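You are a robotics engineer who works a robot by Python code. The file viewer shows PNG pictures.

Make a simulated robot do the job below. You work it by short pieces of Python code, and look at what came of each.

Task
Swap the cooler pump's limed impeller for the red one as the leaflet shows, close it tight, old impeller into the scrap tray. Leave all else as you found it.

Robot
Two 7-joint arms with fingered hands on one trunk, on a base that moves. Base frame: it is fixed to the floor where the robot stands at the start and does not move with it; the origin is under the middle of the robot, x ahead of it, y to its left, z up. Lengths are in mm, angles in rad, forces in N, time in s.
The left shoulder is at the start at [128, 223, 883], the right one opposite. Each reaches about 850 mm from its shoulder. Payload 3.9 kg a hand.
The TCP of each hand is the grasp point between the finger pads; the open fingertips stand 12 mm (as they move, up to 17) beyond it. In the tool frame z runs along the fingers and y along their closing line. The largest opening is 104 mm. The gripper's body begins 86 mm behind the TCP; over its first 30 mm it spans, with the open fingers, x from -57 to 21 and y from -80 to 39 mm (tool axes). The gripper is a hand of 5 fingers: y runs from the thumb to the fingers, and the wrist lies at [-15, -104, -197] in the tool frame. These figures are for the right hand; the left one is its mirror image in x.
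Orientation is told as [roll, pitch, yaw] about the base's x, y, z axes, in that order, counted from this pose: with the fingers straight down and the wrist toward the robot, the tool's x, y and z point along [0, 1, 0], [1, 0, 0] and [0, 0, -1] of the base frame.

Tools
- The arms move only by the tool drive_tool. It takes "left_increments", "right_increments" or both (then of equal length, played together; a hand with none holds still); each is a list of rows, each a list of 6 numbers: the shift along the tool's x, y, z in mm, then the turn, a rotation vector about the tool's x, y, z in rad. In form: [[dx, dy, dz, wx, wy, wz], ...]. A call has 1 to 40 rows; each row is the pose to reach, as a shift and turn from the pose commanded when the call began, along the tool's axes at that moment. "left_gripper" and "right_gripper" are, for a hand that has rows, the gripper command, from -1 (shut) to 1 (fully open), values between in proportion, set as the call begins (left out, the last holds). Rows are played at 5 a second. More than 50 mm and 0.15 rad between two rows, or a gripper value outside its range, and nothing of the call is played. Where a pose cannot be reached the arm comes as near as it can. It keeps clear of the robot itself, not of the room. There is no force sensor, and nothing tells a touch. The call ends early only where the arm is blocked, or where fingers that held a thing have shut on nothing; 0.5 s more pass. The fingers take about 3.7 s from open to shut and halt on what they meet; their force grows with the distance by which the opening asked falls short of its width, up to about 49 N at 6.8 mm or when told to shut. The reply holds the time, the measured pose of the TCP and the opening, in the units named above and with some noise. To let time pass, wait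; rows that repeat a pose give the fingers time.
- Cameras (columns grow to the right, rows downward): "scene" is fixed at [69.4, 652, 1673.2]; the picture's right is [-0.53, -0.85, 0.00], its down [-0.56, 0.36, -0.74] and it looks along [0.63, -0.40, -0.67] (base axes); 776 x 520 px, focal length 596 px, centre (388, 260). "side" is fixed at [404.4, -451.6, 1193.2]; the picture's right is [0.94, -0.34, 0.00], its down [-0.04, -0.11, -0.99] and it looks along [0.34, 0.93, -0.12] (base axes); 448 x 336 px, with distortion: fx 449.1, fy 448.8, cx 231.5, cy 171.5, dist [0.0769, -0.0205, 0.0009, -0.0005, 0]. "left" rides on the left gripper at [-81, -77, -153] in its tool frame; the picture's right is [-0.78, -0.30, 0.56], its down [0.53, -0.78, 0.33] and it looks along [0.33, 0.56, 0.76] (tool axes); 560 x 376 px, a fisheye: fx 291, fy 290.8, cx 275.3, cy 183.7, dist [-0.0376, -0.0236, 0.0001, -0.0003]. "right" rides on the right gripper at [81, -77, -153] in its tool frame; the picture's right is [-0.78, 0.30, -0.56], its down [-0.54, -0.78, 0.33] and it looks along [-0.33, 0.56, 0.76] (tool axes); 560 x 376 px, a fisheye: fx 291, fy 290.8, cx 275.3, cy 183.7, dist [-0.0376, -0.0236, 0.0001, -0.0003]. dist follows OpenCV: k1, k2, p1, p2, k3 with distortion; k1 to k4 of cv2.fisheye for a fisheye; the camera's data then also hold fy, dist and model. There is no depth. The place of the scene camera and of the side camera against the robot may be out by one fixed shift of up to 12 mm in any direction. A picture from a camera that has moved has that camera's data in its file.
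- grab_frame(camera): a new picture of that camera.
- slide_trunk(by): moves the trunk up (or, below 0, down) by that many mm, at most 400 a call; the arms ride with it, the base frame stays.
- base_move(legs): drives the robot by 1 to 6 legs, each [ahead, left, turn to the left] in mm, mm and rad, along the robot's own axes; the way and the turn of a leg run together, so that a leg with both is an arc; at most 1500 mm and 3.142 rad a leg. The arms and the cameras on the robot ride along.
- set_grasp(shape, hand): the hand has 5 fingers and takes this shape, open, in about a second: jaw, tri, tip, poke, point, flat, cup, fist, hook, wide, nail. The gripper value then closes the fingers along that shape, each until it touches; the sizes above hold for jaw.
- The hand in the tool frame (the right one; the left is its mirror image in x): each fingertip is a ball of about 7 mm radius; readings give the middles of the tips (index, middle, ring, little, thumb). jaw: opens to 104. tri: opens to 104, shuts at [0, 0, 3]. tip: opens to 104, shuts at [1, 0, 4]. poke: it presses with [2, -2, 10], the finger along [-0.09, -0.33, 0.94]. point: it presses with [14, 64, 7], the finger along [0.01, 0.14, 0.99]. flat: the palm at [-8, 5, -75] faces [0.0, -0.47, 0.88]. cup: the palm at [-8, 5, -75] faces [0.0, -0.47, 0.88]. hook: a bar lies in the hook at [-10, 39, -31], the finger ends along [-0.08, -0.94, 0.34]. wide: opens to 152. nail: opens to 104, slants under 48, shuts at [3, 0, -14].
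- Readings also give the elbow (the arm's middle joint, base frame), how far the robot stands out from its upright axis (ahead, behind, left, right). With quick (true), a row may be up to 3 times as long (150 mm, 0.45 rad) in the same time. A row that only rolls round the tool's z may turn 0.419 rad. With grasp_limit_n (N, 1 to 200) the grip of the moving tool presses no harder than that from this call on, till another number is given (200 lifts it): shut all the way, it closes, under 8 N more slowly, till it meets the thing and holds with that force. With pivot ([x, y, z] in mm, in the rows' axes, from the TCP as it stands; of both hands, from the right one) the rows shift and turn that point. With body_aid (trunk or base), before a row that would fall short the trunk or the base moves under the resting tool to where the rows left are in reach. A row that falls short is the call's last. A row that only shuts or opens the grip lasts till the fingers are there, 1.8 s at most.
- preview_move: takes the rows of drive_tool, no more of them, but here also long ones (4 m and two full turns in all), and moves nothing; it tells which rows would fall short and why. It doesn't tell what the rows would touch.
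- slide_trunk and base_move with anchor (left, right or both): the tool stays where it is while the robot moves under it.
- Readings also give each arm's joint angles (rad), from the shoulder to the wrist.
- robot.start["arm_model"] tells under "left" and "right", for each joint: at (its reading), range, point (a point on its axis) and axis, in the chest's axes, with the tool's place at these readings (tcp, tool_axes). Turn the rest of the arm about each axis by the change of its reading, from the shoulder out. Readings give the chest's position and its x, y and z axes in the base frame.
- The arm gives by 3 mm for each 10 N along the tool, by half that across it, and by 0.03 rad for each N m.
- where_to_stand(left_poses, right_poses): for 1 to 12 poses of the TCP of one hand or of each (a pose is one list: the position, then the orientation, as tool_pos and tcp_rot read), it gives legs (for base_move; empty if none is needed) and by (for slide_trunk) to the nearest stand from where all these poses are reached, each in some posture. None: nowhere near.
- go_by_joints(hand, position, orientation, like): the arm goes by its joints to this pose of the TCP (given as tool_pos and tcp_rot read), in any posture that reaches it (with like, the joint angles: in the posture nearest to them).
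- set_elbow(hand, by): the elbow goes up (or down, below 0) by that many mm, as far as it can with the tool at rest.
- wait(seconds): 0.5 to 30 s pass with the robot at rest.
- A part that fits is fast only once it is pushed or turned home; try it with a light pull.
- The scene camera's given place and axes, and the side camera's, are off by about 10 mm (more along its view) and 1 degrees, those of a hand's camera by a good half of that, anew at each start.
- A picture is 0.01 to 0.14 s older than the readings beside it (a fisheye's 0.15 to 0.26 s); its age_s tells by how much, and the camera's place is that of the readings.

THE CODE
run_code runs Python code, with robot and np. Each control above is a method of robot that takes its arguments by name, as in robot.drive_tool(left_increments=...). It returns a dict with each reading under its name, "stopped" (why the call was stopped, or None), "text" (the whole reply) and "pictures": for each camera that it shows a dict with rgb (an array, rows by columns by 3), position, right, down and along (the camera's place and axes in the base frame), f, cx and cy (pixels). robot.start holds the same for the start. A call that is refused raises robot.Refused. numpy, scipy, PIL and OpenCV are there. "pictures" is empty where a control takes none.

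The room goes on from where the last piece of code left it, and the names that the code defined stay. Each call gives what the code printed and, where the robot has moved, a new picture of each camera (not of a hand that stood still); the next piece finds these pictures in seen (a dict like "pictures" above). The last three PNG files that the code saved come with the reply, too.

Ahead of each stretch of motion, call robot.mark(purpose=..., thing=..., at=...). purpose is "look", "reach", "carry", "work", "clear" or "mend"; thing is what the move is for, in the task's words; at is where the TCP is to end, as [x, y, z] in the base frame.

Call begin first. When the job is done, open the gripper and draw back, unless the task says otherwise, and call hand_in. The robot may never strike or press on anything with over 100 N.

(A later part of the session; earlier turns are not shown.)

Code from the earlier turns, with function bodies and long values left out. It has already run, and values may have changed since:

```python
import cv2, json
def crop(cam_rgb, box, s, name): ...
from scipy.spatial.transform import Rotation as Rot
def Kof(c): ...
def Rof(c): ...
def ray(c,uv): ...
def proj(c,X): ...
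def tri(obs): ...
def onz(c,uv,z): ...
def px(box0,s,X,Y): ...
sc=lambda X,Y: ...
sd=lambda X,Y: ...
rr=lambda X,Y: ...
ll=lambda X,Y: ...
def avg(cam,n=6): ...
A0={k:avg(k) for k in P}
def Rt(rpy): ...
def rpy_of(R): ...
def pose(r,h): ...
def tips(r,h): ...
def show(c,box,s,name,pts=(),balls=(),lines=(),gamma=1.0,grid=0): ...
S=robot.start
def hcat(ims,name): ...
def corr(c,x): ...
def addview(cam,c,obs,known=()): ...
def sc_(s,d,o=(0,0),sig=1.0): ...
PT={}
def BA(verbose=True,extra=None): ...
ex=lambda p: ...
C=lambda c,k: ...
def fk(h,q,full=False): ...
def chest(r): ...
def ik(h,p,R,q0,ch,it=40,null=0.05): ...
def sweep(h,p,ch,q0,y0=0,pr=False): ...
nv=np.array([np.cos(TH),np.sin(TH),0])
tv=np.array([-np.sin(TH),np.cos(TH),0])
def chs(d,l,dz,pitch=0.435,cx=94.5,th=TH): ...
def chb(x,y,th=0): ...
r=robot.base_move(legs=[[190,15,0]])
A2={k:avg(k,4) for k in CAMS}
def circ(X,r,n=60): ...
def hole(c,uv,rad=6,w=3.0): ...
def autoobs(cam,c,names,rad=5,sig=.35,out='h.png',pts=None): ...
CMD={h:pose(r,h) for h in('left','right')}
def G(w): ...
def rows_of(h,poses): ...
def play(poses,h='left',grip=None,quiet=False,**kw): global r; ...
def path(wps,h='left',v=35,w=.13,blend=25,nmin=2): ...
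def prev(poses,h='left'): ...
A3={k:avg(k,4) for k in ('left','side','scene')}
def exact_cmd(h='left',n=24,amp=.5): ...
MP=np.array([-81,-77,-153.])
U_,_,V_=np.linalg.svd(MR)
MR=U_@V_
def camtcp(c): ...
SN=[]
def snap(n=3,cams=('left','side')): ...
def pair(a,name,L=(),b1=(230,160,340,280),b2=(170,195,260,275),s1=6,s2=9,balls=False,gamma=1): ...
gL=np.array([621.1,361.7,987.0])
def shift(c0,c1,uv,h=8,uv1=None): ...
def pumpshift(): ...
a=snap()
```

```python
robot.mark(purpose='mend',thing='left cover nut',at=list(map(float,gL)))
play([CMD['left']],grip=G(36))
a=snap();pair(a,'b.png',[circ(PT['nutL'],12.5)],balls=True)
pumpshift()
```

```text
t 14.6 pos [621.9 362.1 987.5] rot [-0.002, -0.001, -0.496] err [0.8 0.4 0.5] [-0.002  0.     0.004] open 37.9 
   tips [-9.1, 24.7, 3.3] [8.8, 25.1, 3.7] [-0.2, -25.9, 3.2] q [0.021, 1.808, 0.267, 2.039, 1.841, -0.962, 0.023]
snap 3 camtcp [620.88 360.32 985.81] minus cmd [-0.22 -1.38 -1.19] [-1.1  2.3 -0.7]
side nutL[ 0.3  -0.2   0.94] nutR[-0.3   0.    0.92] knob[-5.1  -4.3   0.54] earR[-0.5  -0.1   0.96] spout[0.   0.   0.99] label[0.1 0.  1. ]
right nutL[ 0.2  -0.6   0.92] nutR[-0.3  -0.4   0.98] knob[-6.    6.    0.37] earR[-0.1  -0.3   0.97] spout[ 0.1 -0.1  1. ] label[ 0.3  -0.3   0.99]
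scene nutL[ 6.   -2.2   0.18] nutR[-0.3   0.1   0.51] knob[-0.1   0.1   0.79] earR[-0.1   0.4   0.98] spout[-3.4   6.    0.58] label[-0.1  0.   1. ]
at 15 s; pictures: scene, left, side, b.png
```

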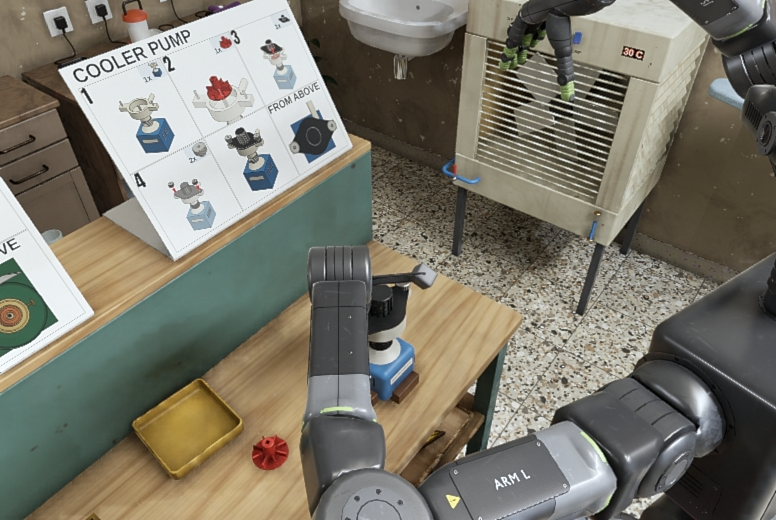

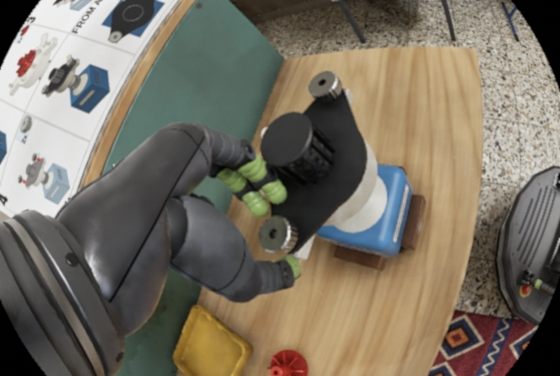

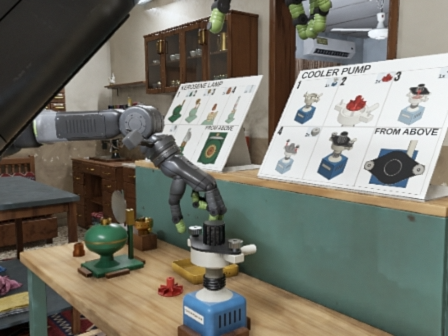

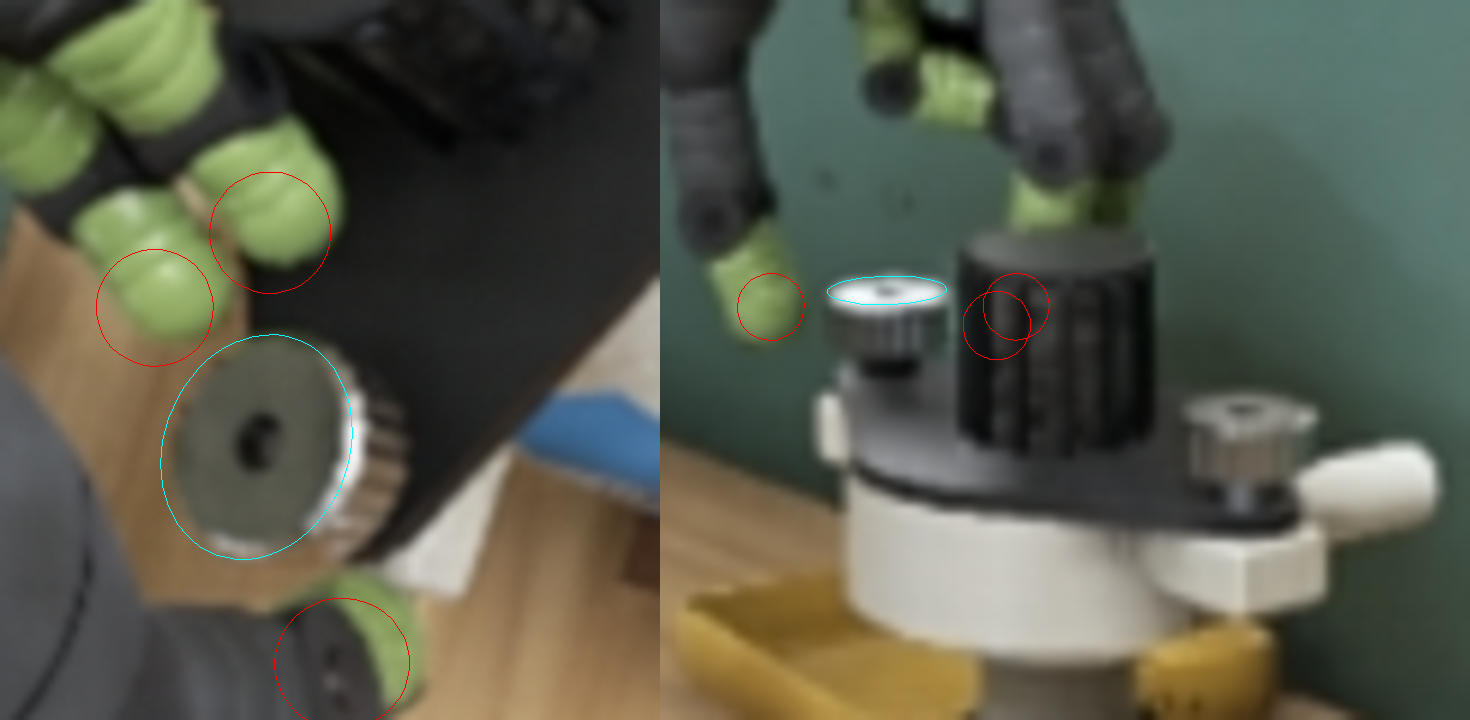

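```python
def toolcam(c):
    c=dict(c);c['position']=MP.copy();c['right'],c['down'],c['along']=MR.T;return C(c,'left')
for i,u in((0,(283,450)),(1,(228,455)),(2,(205,440)),(3,(258,442))):
    tc_=toolcam(SN[i]['left']);print(i,[onz(tc_,px((230,160),6,*u),z).round(1) for z in(-4,-2,0)])
ims=[]
for i in(0,1,3):
    tc_=toolcam(SN[i]['left'])
    ims.append(show(tc_,(230,170,320,285),5.5,None,balls=[(np.array(x),7) for x in np.array(SN[i]['r']['left_fingertips'])[[0,1,4]]],pts=[[0,0,-2]]))
hcat(ims,'a.png')
for n,u in(('tFR',(477,50)),('tBR',(285,58)),('tray',(195,308)),('imp',(280,360)),('base',(525,290)),('leaf',(25,60)),('floor',(500,150))):
    print(n,[shift(SN[0]['left'],SN[i]['left'],u) for i in(1,2,3)])
```

```text
0 [array([-2.6, -3.3, -4. ]), array([-1.5, -2.2, -2. ]), array([-0.5, -1.2,  0. ])]
1 [array([ 4. , -0.4, -4. ]), array([ 5.1,  0.7, -2. ]), array([6.3, 1.8, 0. ])]
2 [array([ 6.2,  2.7, -4. ]), array([ 7.4,  3.8, -2. ]), array([8.5, 4.9, 0. ])]
3 [array([ 0. , -0.9, -4. ]), array([ 1.1,  0.2, -2. ]), array([2.2, 1.3, 0. ])]
tFR [array([-0.6 , -0.1 ,  0.95]), array([-0.2 ,  0.2 ,  0.95]), array([ 0.2 , -0.5 ,  0.96])]
tBR [array([-1.2 , -0.1 ,  0.98]), array([-0.7 ,  0.4 ,  0.97]), array([-0.2 , -0.6 ,  0.98])]
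tray [array([-3.  ,  0.4 ,  0.97]), array([-2.7 ,  0.6 ,  0.97]), array([-1.5 , -0.1 ,  0.96])]
imp [array([-2.8 ,  0.9 ,  0.97]), array([-2.8 ,  0.6 ,  0.98]), array([-1.4 ,  0.1 ,  0.97])]
base [array([-0.6 ,  0.6 ,  0.86]), array([-0.5 ,  0.8 ,  0.87]), array([0.3 , 0.1 , 0.97])]
leaf [array([-2. , -0.1,  1. ]), array([-1.2,  0.4,  1. ]), array([-1.1, -1.2,  1. ])]
floor [array([-0.5 ,  0.  ,  0.99]), array([-0.2 ,  0.4 ,  0.99]), array([ 0.3 , -0.4 ,  0.99])]
at 15 s; pictures: a.png
```

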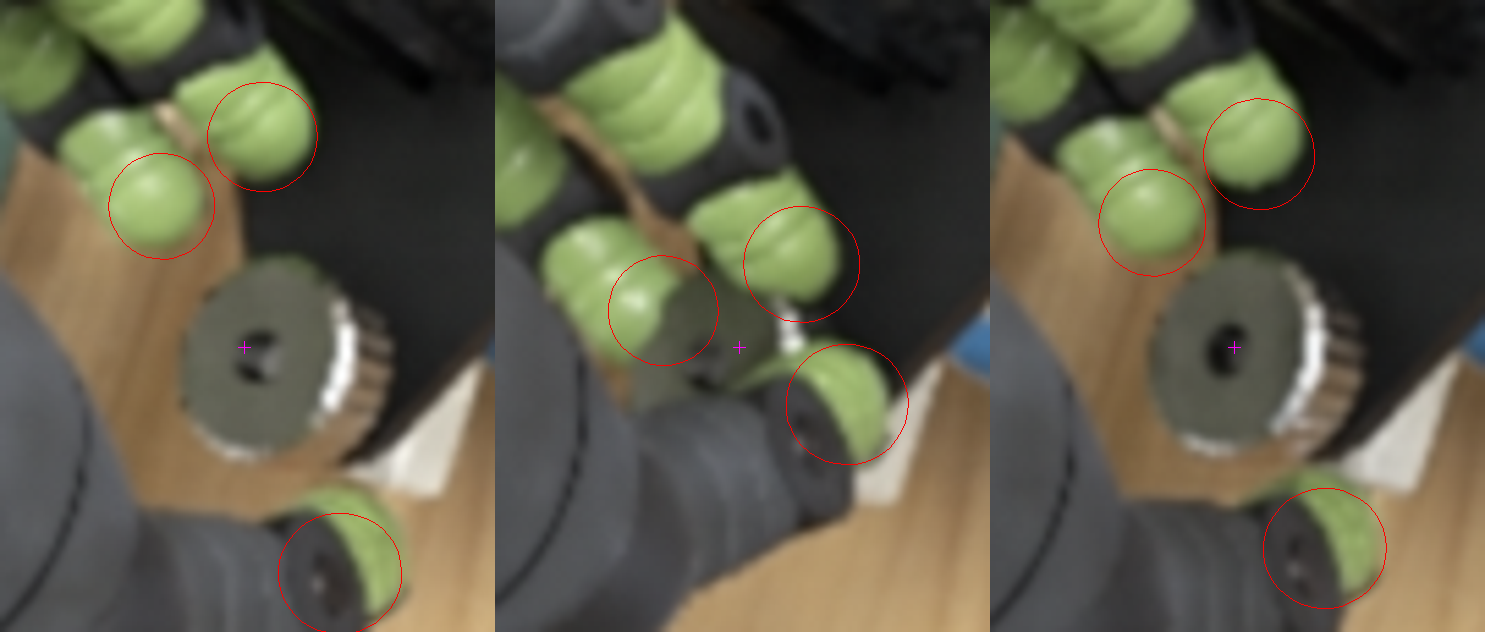

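```python
robot.mark(purpose='reach',thing='left cover nut',at=list(map(float,gL)))
play([CMD['left']],grip=G(17),grasp_limit_n=25)
a=snap();pair(a,'b.png',[circ(PT['nutL'],12.5)])
```

```text
t 15.9 pos [620.4 360.5 987.3] rot [-0.003, -0.002, -0.5] err [-0.7 -1.2  0.3] [-0.004 -0.    -0.   ] open 18.3 
   tips [-7.8, 13.3, 3.2] [10.3, 16.0, 3.4] [-1.1, -15.6, 2.5] q [0.021, 1.805, 0.265, 2.04, 1.841, -0.963, 0.023]
snap 4 camtcp [620.13 361.37 987.82] minus cmd [-0.97 -0.33  0.82] [-0.4 -0.2  0.5]
at 16 s; pictures: scene, left, side, b.png
```

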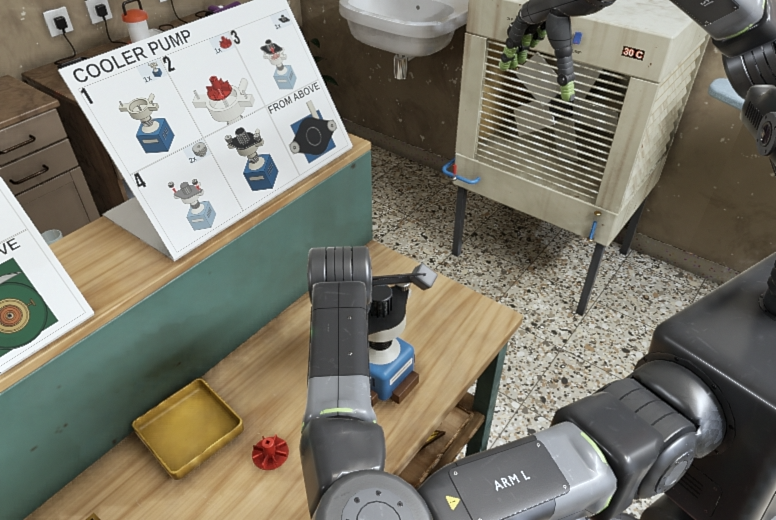

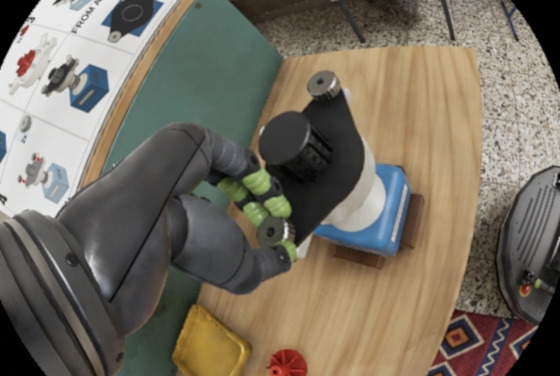

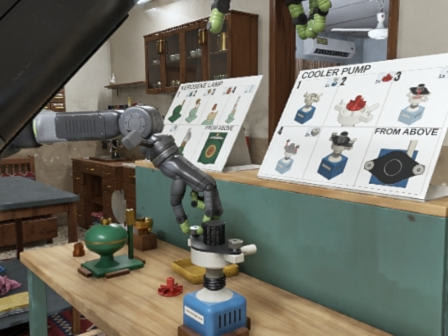

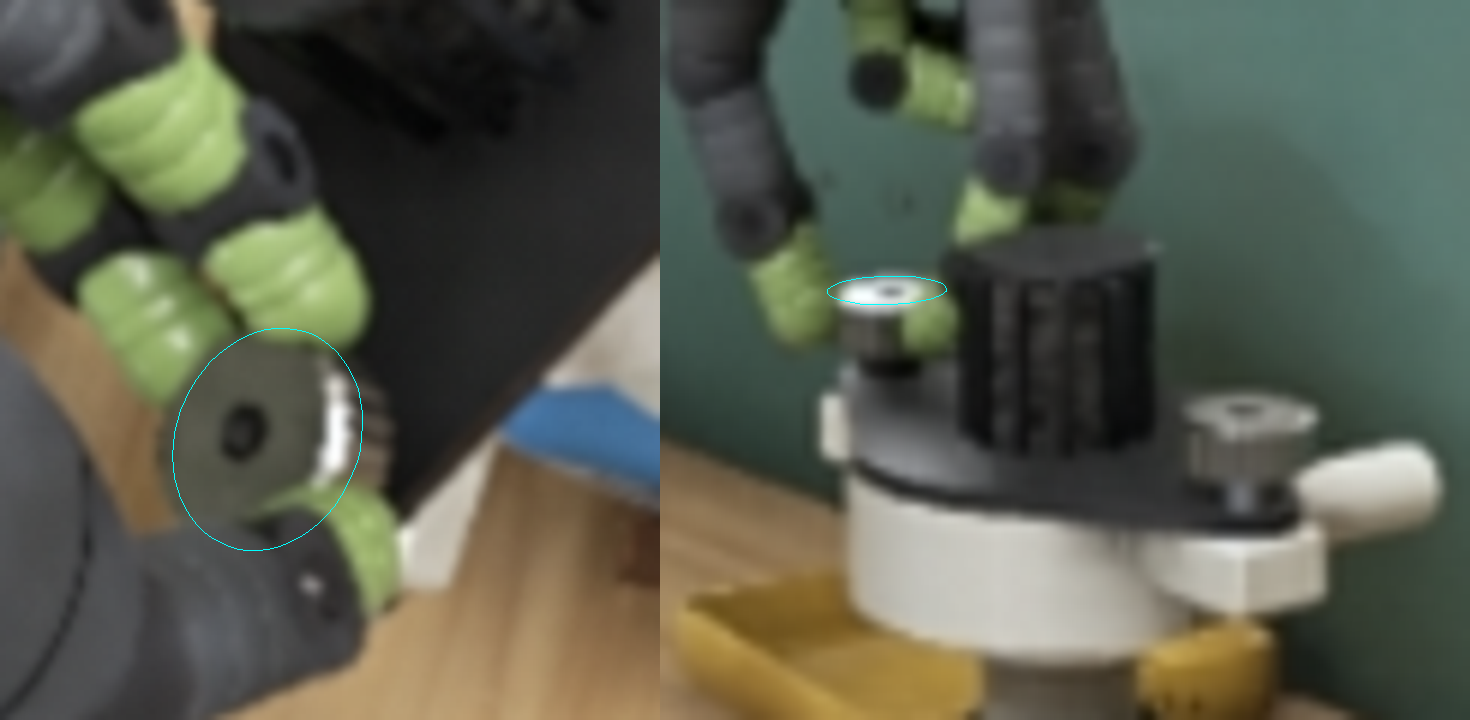

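```python
GC=np.array([2.0,0.5,0])
def onax(ax,z,yaw,gc=None):
    R=Rt([0,0,yaw]);return np.array([ax[0],ax[1],z])-R@(GC if gc is None else gc),R
def yaw_now(): return rpy_of(CMD['left'][1])[2]
def turn(ax,z,yaw,w=.14,gc=None):
    y0=yaw_now();p0=CMD['left'][0]+CMD['left'][1]@(GC if gc is None else gc)
    n=int(np.ceil(abs(yaw-y0)/w+1));sp=np.ones(n);sp[0]=sp[-1]=.5;s=np.cumsum(sp)/sp.sum()
    return [onax(p0[:2]+(np.array(ax[:2])-p0[:2])*min(1,2*u),p0[2]+(z-p0[2])*u,y0+(yaw-y0)*u,gc) for u in s]
def cc(rr=None):
    f=np.array((rr or r)['left_fingertips'])[[0,1,4],:2];A=2*(f[1:]-f[0]);b=(f[1:]**2).sum(1)-(f[0]**2).sum();c=np.linalg.solve(A,b)
    print('   centre',c.round(1),'rho',np.linalg.norm(f[0]-c).round(1),'az',np.degrees(np.arctan2(*(f-c).T[::-1])).round(0))
axL=np.array([621.7,361.7])
robot.mark(purpose='work',thing='left cover nut',at=[621,362,987])
play(turn(axL,987,.15));cc()
a=snap();pair(a,'b.png',[circ(PT['nutL'],12.5)]);pumpshift()
```

```text
t 17.8 pos [621.8 361.2 986.8] rot [-0.003, -0.004, 0.147] err [ 0.3  1.6 -0.2] [-0.002 -0.004 -0.003] open 19.9 
   tips [-8.3, 13.3, 3.1] [9.0, 17.3, 4.1] [-0.7, -16.6, 2.2] q [0.021, 2.025, 0.211, 2.217, 1.431, -0.981, 1.047]
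   centre [3.8 0.5] rho 17.6 az [ 133.   73. -105.]
snap 5 camtcp [620.6  359.69 986.19] minus cmd [-0.91  0.04 -0.81] [-1.9 -5.6 -3.4]
side nutL[ 1.2  -0.4   0.81] nutR[-0.1  -0.2   0.96] knob[-2.5  -5.2   0.44] earR[-0.5  -0.1   0.96] spout[0.1  0.   0.99] label[ 0.1  -0.2   0.99]
right nutL[ 1.1  -1.1   0.54] nutR[ 0.1  -0.4   0.97] knob[ 0.6 -1.4  0.8] earR[ 0.1  -0.5   0.95] spout[ 0.6 -0.3  1. ] label[ 0.3  -0.6   0.99]
scene nutL[-4.3   2.9   0.31] nutR[ 4.7  -6.    0.44] knob[-4.4 -4.3  0.4] earR[2.7 4.8 0.2] spout[-1.3   2.7   0.26] label[-6.    5.3   0.31]
at 18 s; pictures: scene, left, side, b.png
```

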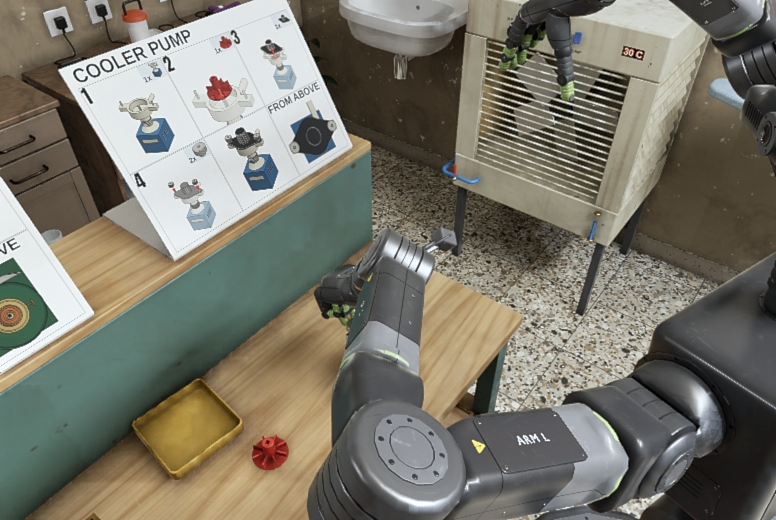

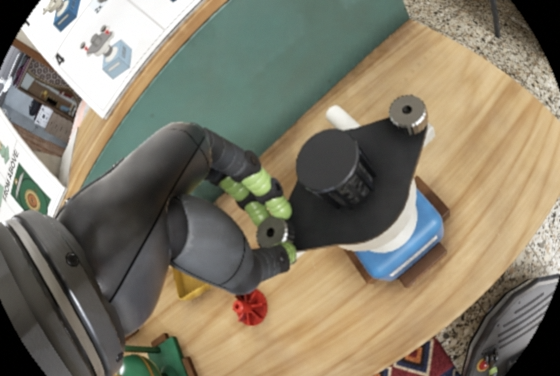

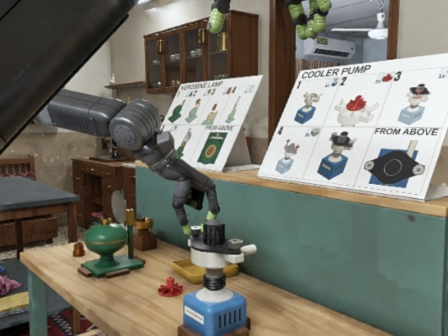

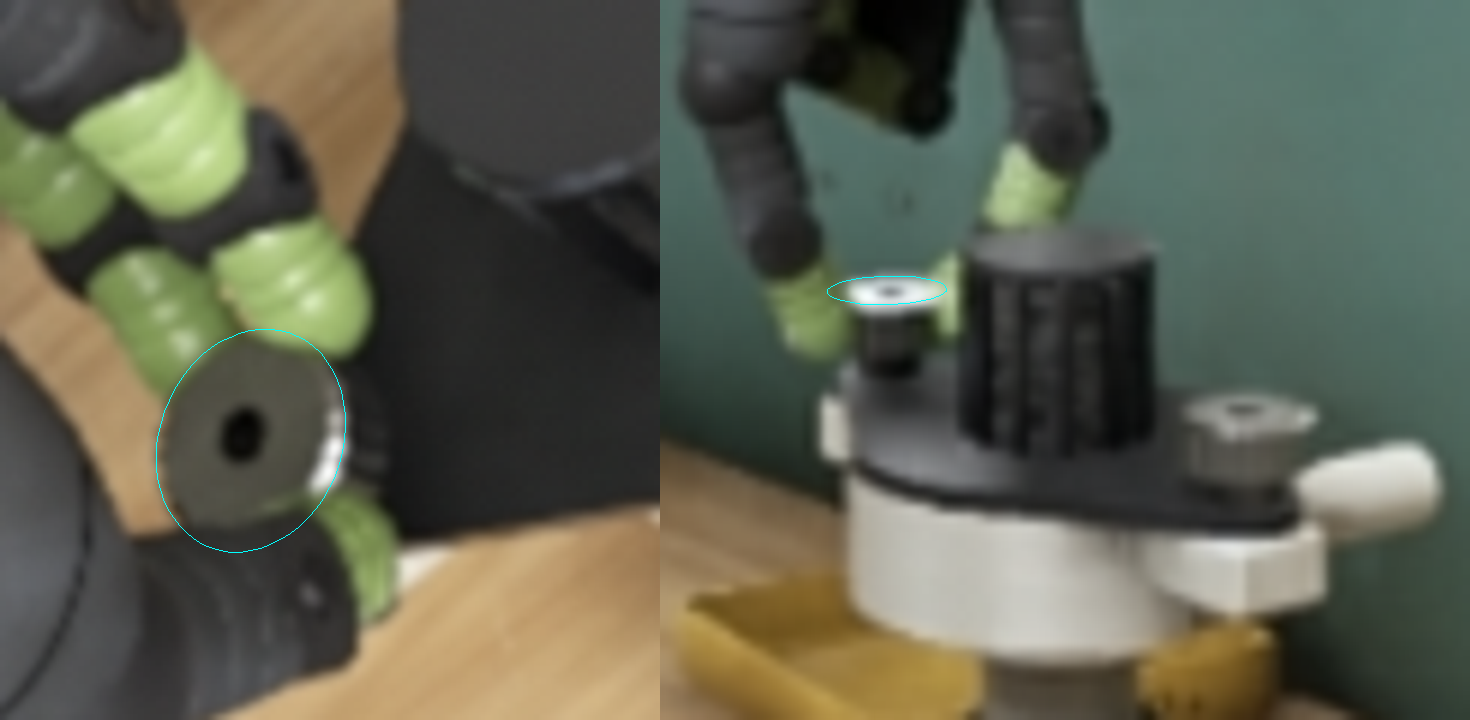

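```python
play(turn(axL,987.3,1.38));cc()
a=snap();pair(a,'b.png',[circ(PT['nutL'],12.5)]);pumpshift()
hcat([show(SN[i]['left'],(250,210,305,260),9,None,gamma=.55) for i in(4,5,6)],'a.png')
```

```text
t 20.4 pos [624.3 362.3 986.3] rot [-0.003, -0.003, 1.381] err [ 0.7  1.5 -1. ] [ 0.002 -0.004  0.001] open 20.6 
   tips [-8.3, 13.3, 3.1] [9.1, 17.5, 2.9] [-0.6, -14.5, 2.2] q [-0.443, 2.379, 0.607, 2.039, 1.623, -1.604, 2.295]
   centre [3.7 1.7] rho 16.7 az [ 136.   71. -105.]
snap 6 camtcp [623.52 362.05 986.59] minus cmd [-0.04  1.22 -0.71] [ 1.1 -3.3 -0.4]
side nutL[-0.5   0.1   0.65] nutR[-0.3  -0.1   0.94] knob[ 0.   -0.1   0.99] earR[-0.3  -0.1   0.99] spout[0.   0.1  0.97] label[0. 0. 1.]
right nutL[6.   2.1  0.39] nutR[-0.4  -0.2   0.98] knob[1.7  3.6  0.06] earR[-0.1  -0.1   0.98] spout[ 0.1 -0.1  1. ] label[6.   1.7  0.81]
scene nutL[-1.7   6.    0.25] nutR[-2.4   6.    0.32] knob[6.   3.2  0.22] earR[-4.3  0.   0.6] spout[-1.3   6.    0.64] label[-5.4   6.    0.69]
at 20 s; pictures: scene, left, side, b.png, a.png
```

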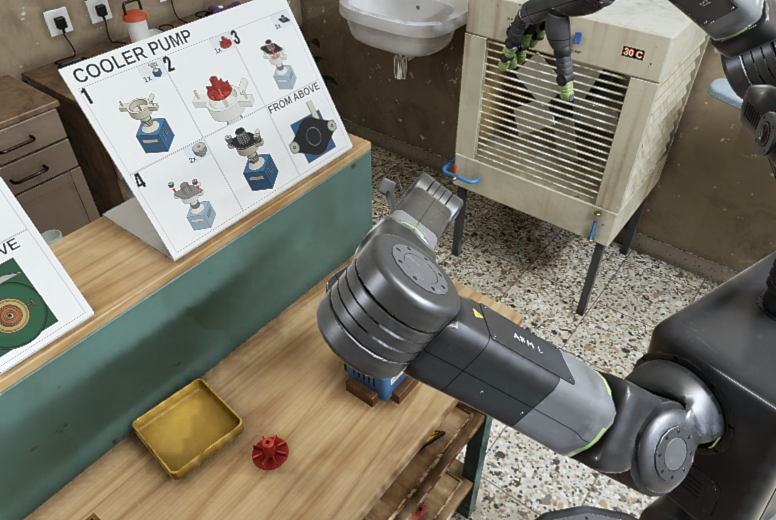

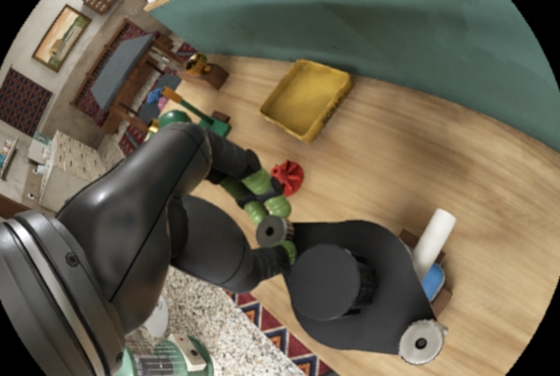

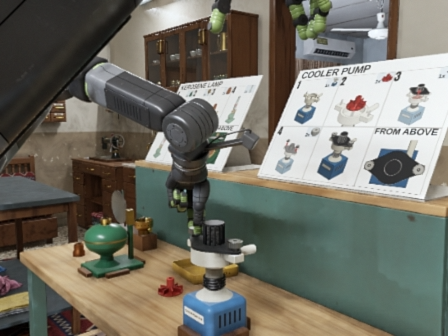

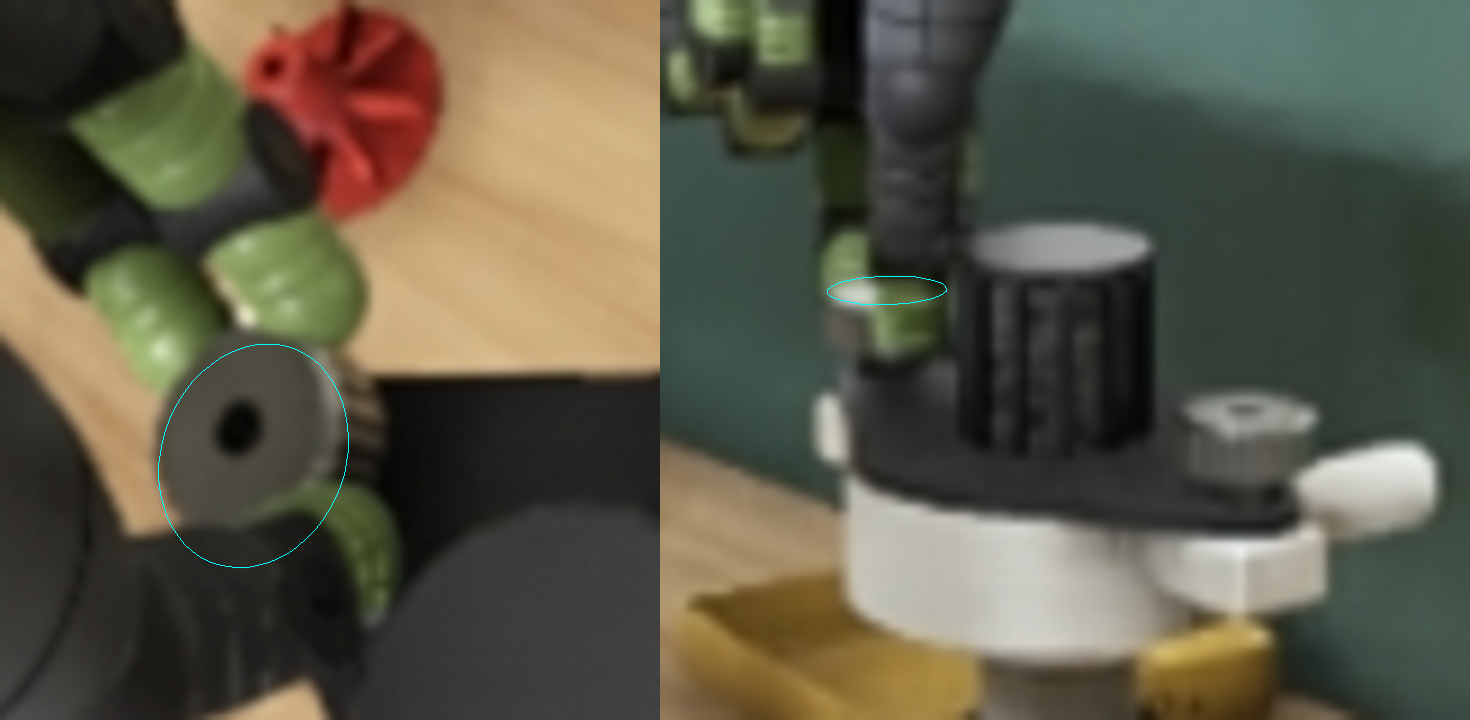

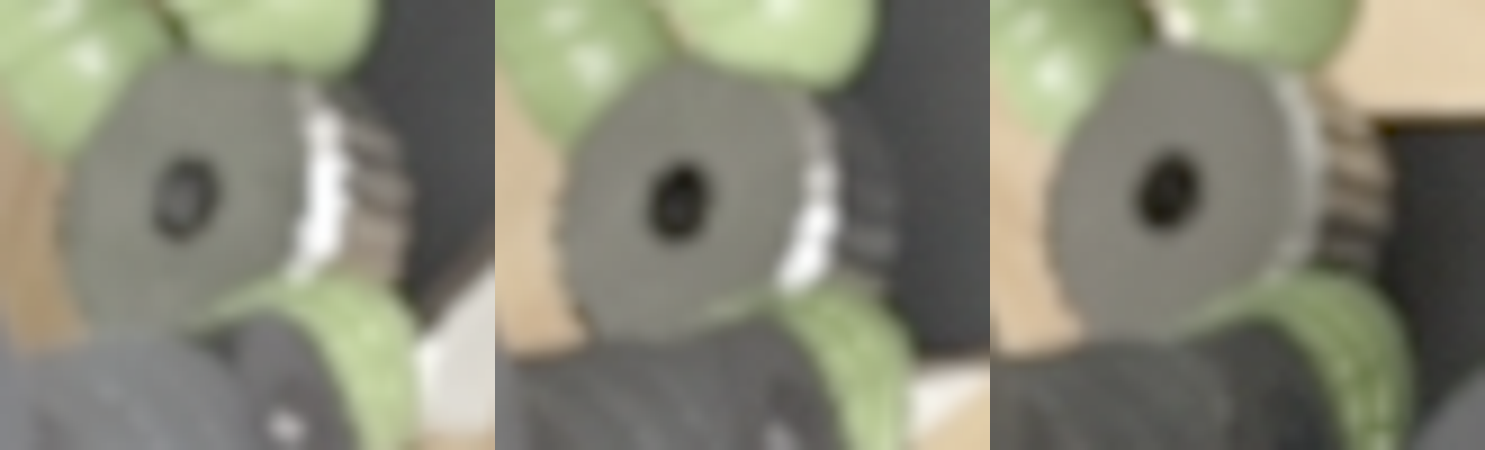

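```python
GC=np.array([1.0,0.7,0]);axL=np.array([621.4,363.6])
def swing(ax,z,yaw,w=.2):
    y0=yaw_now();sg=np.sign(yaw-y0);n=int(np.ceil((abs(yaw-y0)-.2)/w));ys=np.linspace(y0+sg*.1,yaw-sg*.1,n+1)
    pm=onax(ax,z,(y0+yaw)/2)[0]
    return [(pm,Rt([0,0,y])) for y in ys]+[onax(ax,z,yaw)]
play([CMD['left']]+swing(axL,987,-.5),grip=G(34))
a=snap(6);pair(a,'b.png',[circ(PT['nutL'],12.5)]);pumpshift()
uL=proj(C(A2['side'],'side'),PT['nutL']);uR=proj(C(A2['side'],'side'),PT['nutR'])
def bright(c,uv,hw=5):
    g=c['rgb'].astype(float).min(2);x,y=int(round(uv[0])),int(round(uv[1]));p=g[y-10:y+5,x-hw:x+hw+1].mean(1);return p.round()
for i in(0,3,7): print(bright(SN[i]['side'],uL))
print(shift(SN[3]['side'],a['side'],uL,5))
```

```text
t 24.1 pos [620.2 363.6 986.9] rot [-0.002, -0.001, -0.503] err [-0.1  0.5 -0.1] [-0.002  0.    -0.003] open 32.7 
   tips [-9.2, 24.4, 4.0] [8.8, 24.5, 4.1] [-0.1, -25.1, 3.3] q [-0.183, 1.709, 0.536, 2.035, 1.77, -1.068, 0.038]
snap 7 camtcp [619.64 361.23 986.65] minus cmd [-0.66 -1.82 -0.35] [-0.8 -1.7 -4.9]
side nutL[ 0.   -0.3   0.97] nutR[-0.3   0.2   0.86] knob[-5.   -2.6   0.51] earR[-0.4  -0.1   0.97] spout[-0.2   0.1   0.98] label[0. 0. 1.]
right nutL[ 0.1  -0.5   0.93] nutR[-0.2  -0.4   0.98] knob[-0.6   0.5   0.45] earR[-0.1  -0.3   0.96] spout[ 0.1 -0.1  1. ] label[ 0.5  -0.2   0.99]
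scene nutL[5.8 2.7 0.2] nutR[-0.6   0.2   0.65] knob[0.3 0.4 0.5] earR[-0.2   0.7   0.93] spout[-6.   6.   0.4] label[ 0.1 -0.1  1. ]
[ 70.  70.  70.  70.  69.  68.  67.  65.  79. 153. 210. 223. 143.  79.  73.]
[ 70.  70.  70.  70.  69.  69.  68.  66.  87. 165. 210. 220. 130.  71.  64.]
[ 71.  71.  71.  70.  69.  69.  68.  67.  96. 175. 212. 216. 125.  76.  76.]
[-0.4  -0.1   0.97]
at 24 s; pictures: scene, left, side, b.png
```

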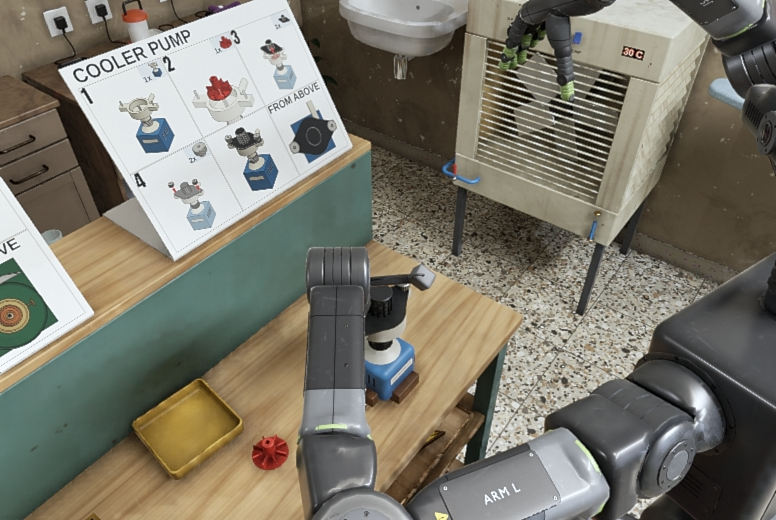

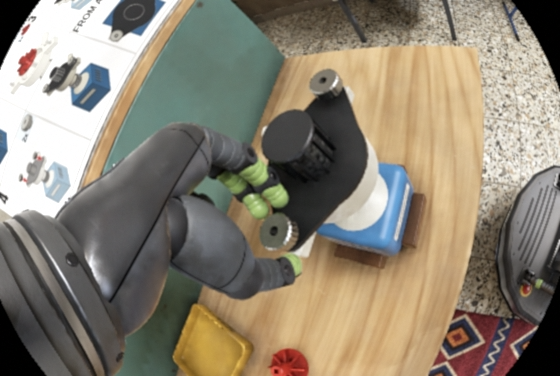

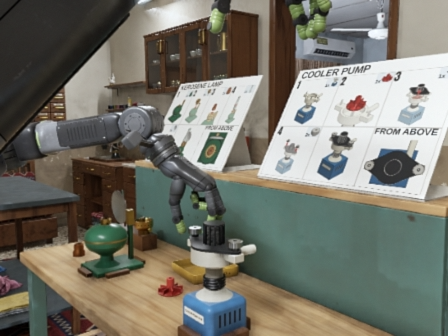

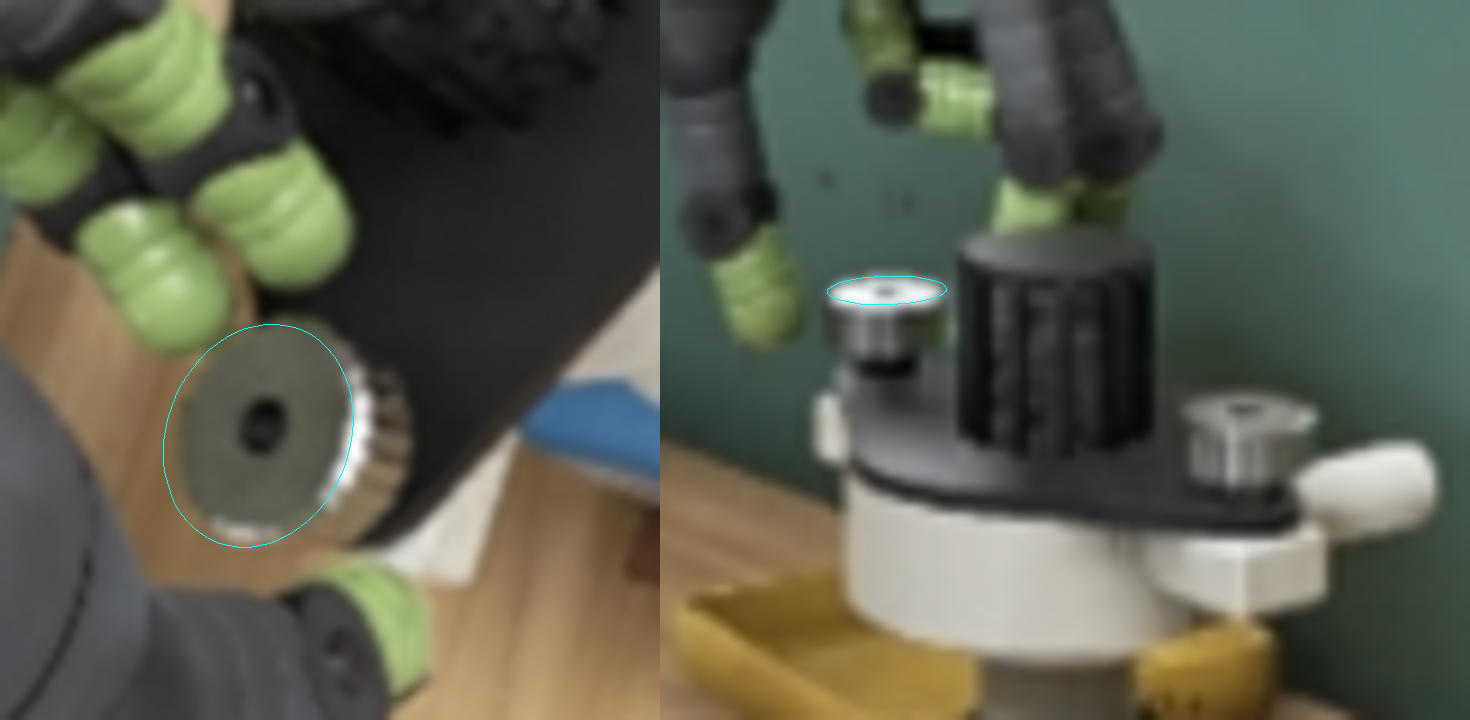

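```python
def stroke(ax,z1,yaw,w=17,lim=25):
    play([CMD['left']]+turn(ax,z1,yaw),grip=G(w),grasp_limit_n=lim);cc()
def topedge(c,uv,hw=4):
    g=c['rgb'].astype(float).min(2);x,y=int(round(uv[0])),int(round(uv[1]));p=g[y-12:y+5,x-hw:x+hw+1].mean(1)
    w=np.clip(p-75,0,None);return round(float((w*np.arange(y-12,y+5)).sum()/w.sum()),2)
stroke(axL,987.6,1.38)
a=snap();pair(a,'a.png',[circ(PT['nutL'],12.5)])
play([CMD['left']]+swing(axL,987.3,-.5),grip=G(34))
a=snap(6);pair(a,'b.png',[circ(PT['nutL'],12.5)]);pumpshift()
print([topedge(SN[i]['side'],uL) for i in(0,3,7,9)],topedge(A2['side'],uL))
```

```text
t 28.3 pos [623.  362.4 988.2] rot [-0.006, -0.003, 1.378] err [ 0.8 -0.3  0.6] [ 0.002 -0.006 -0.002] open 17.0 
   tips [-8.6, 14.0, 3.8] [9.2, 16.0, 3.2] [0.1, -16.4, 3.5] q [-0.436, 2.374, 0.595, 2.044, 1.618, -1.6, 2.29]
   centre [1.9 0.6] rho 17.1 az [128.  65. -96.]
snap 8 camtcp [623.39 363.75 986.85] minus cmd [ 1.14  1.02 -0.75] [ 3.  -3.5 -2. ]
t 31.9 pos [621.2 363.  987. ] rot [-0.003, 0.0, -0.504] err [ 0.9 -0.1 -0.3] [-0.003  0.001 -0.004] open 34.0 
   tips [-8.8, 24.4, 3.1] [9.7, 23.6, 4.0] [0.1, -24.8, 2.8] q [-0.162, 1.717, 0.51, 2.033, 1.777, -1.063, 0.038]
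snap 9 camtcp [619.87 361.35 986.46] minus cmd [-0.44 -1.7  -0.84] [-2.4  1.4 -2.4]
side nutL[ 0.1  -0.6   0.92] nutR[-0.2  -0.1   0.97] knob[-4.8  -2.6   0.53] earR[-0.3  -0.1   0.97] spout[ 0.1  -0.1   0.99] label[ 0.1 -0.3  1. ]
right nutL[ 0.   -1.1   0.92] nutR[-0.2  -0.8   0.97] knob[ 0.6  -0.3   0.48] earR[-0.1  -0.7   0.95] spout[ 0.1 -0.7  1. ] label[-0.2  -0.8   0.98]
scene nutL[ 3.   -1.1   0.24] nutR[-1.    0.1   0.59] knob[-0.3   0.3   0.63] earR[-0.8   0.6   0.95] spout[-5.5  6.   0.4] label[-1.    0.4   0.99]
[227.51, 227.33, 227.28, 226.94] 227.62
at 32 s; pictures: scene, side, a.png, b.png
```

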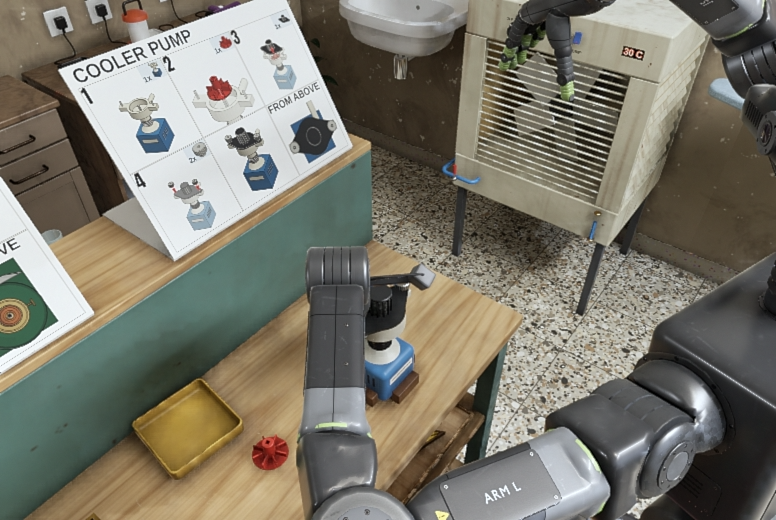

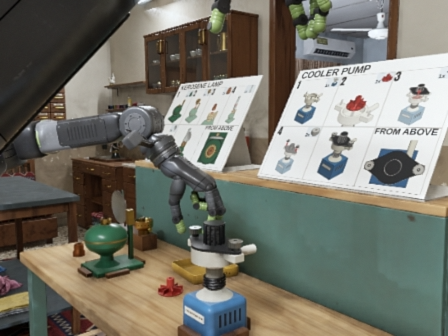

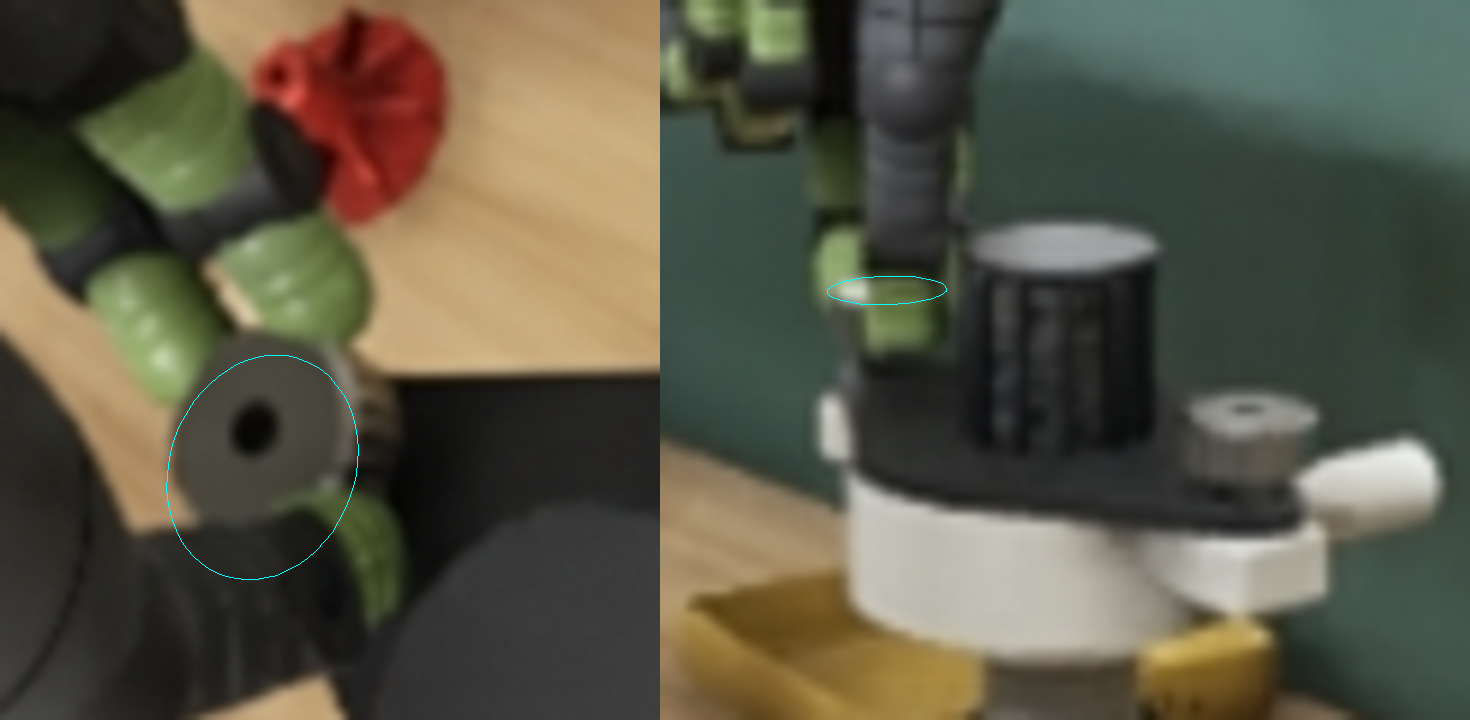

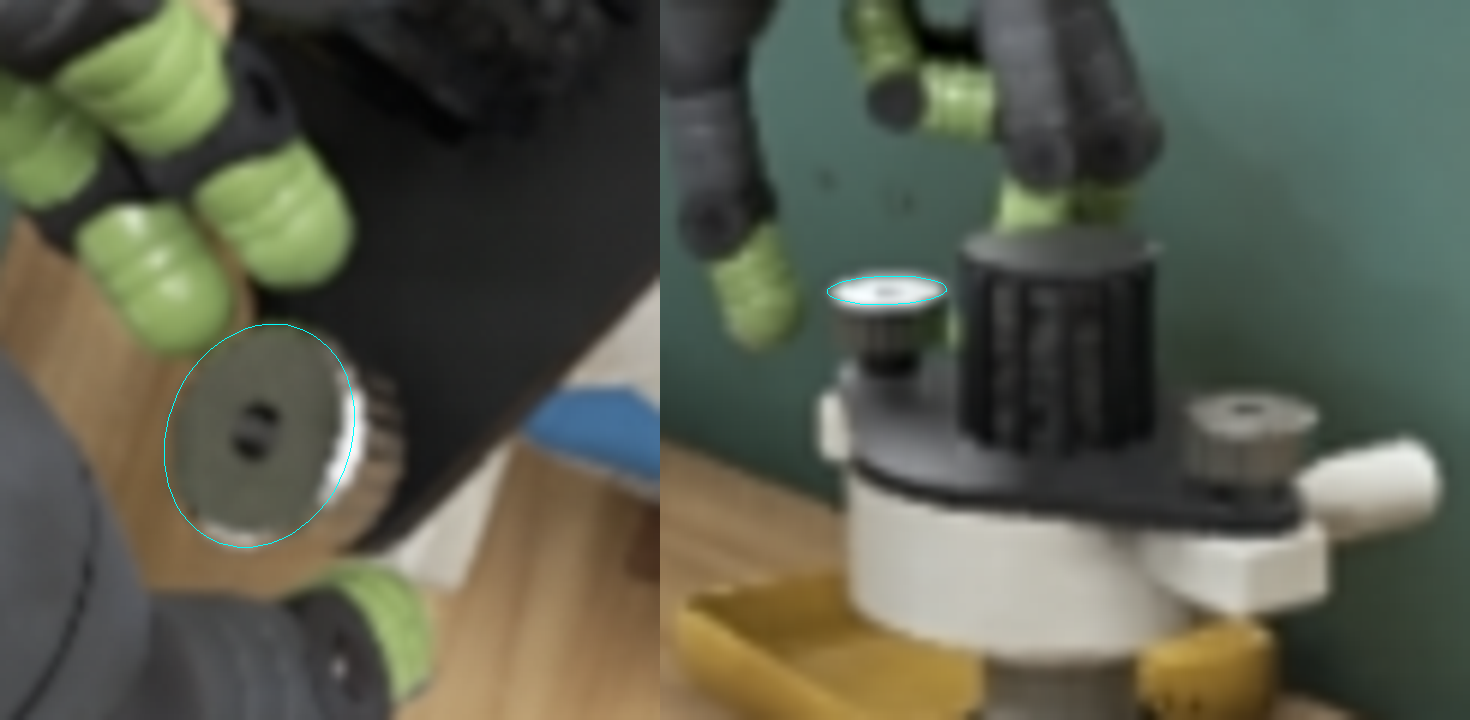

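```python
def stroke_pull(ax,z1,yaw,pull=3,w=17):
    ps=turn(ax,z1,yaw)
    for i,u in((-3,.25),(-2,.65),(-1,1)): ps[i]=(ps[i][0]+[0,0,pull*u],ps[i][1])
    play([CMD['left']]+ps,grip=G(w),grasp_limit_n=25);cc()
stroke_pull([620.8,362.8],987.8,1.38)
a=snap();pair(a,'a.png',[circ(PT['nutL'],12.5)]);pumpshift()
```

```text
t 36.3 pos [622.6 362.1 988.6] rot [0.001, 0.001, 1.378] err [ 1.   0.2 -2.2] [-0.001  0.001 -0.002] open 18.9 
   tips [-8.7, 15.2, 3.7] [7.8, 16.5, 3.7] [-1.4, -16.1, 3.6] q [-0.435, 2.379, 0.597, 2.046, 1.628, -1.6, 2.29]
   centre [0.7 0.9] rho 17.1 az [123.  66. -97.]
snap 10 camtcp [622.71 362.33 988.92] minus cmd [ 1.06  0.41 -1.88] [-2.8  1.1 -3.3]
side nutL[-2.   -0.6   0.53] nutR[0.   0.1  0.94] knob[ 0.1  -0.1   0.99] earR[-0.1  -0.1   0.99] spout[ 0.   -0.1   0.99] label[ 0.2 -0.1  1. ]
right nutL[6.   2.4  0.48] nutR[-0.2  -0.5   0.98] knob[-0.8   4.1   0.02] earR[ 0.   -0.4   0.97] spout[-0.2 -0.2  1. ] label[6.   1.7  0.85]
scene nutL[-0.6   6.    0.27] nutR[-6.    6.    0.37] knob[6.   2.4  0.19] earR[-3.8  -1.7   0.63] spout[-0.1   6.    0.65] label[-5.4   6.    0.69]
at 36 s; pictures: scene, left, side, a.png
```

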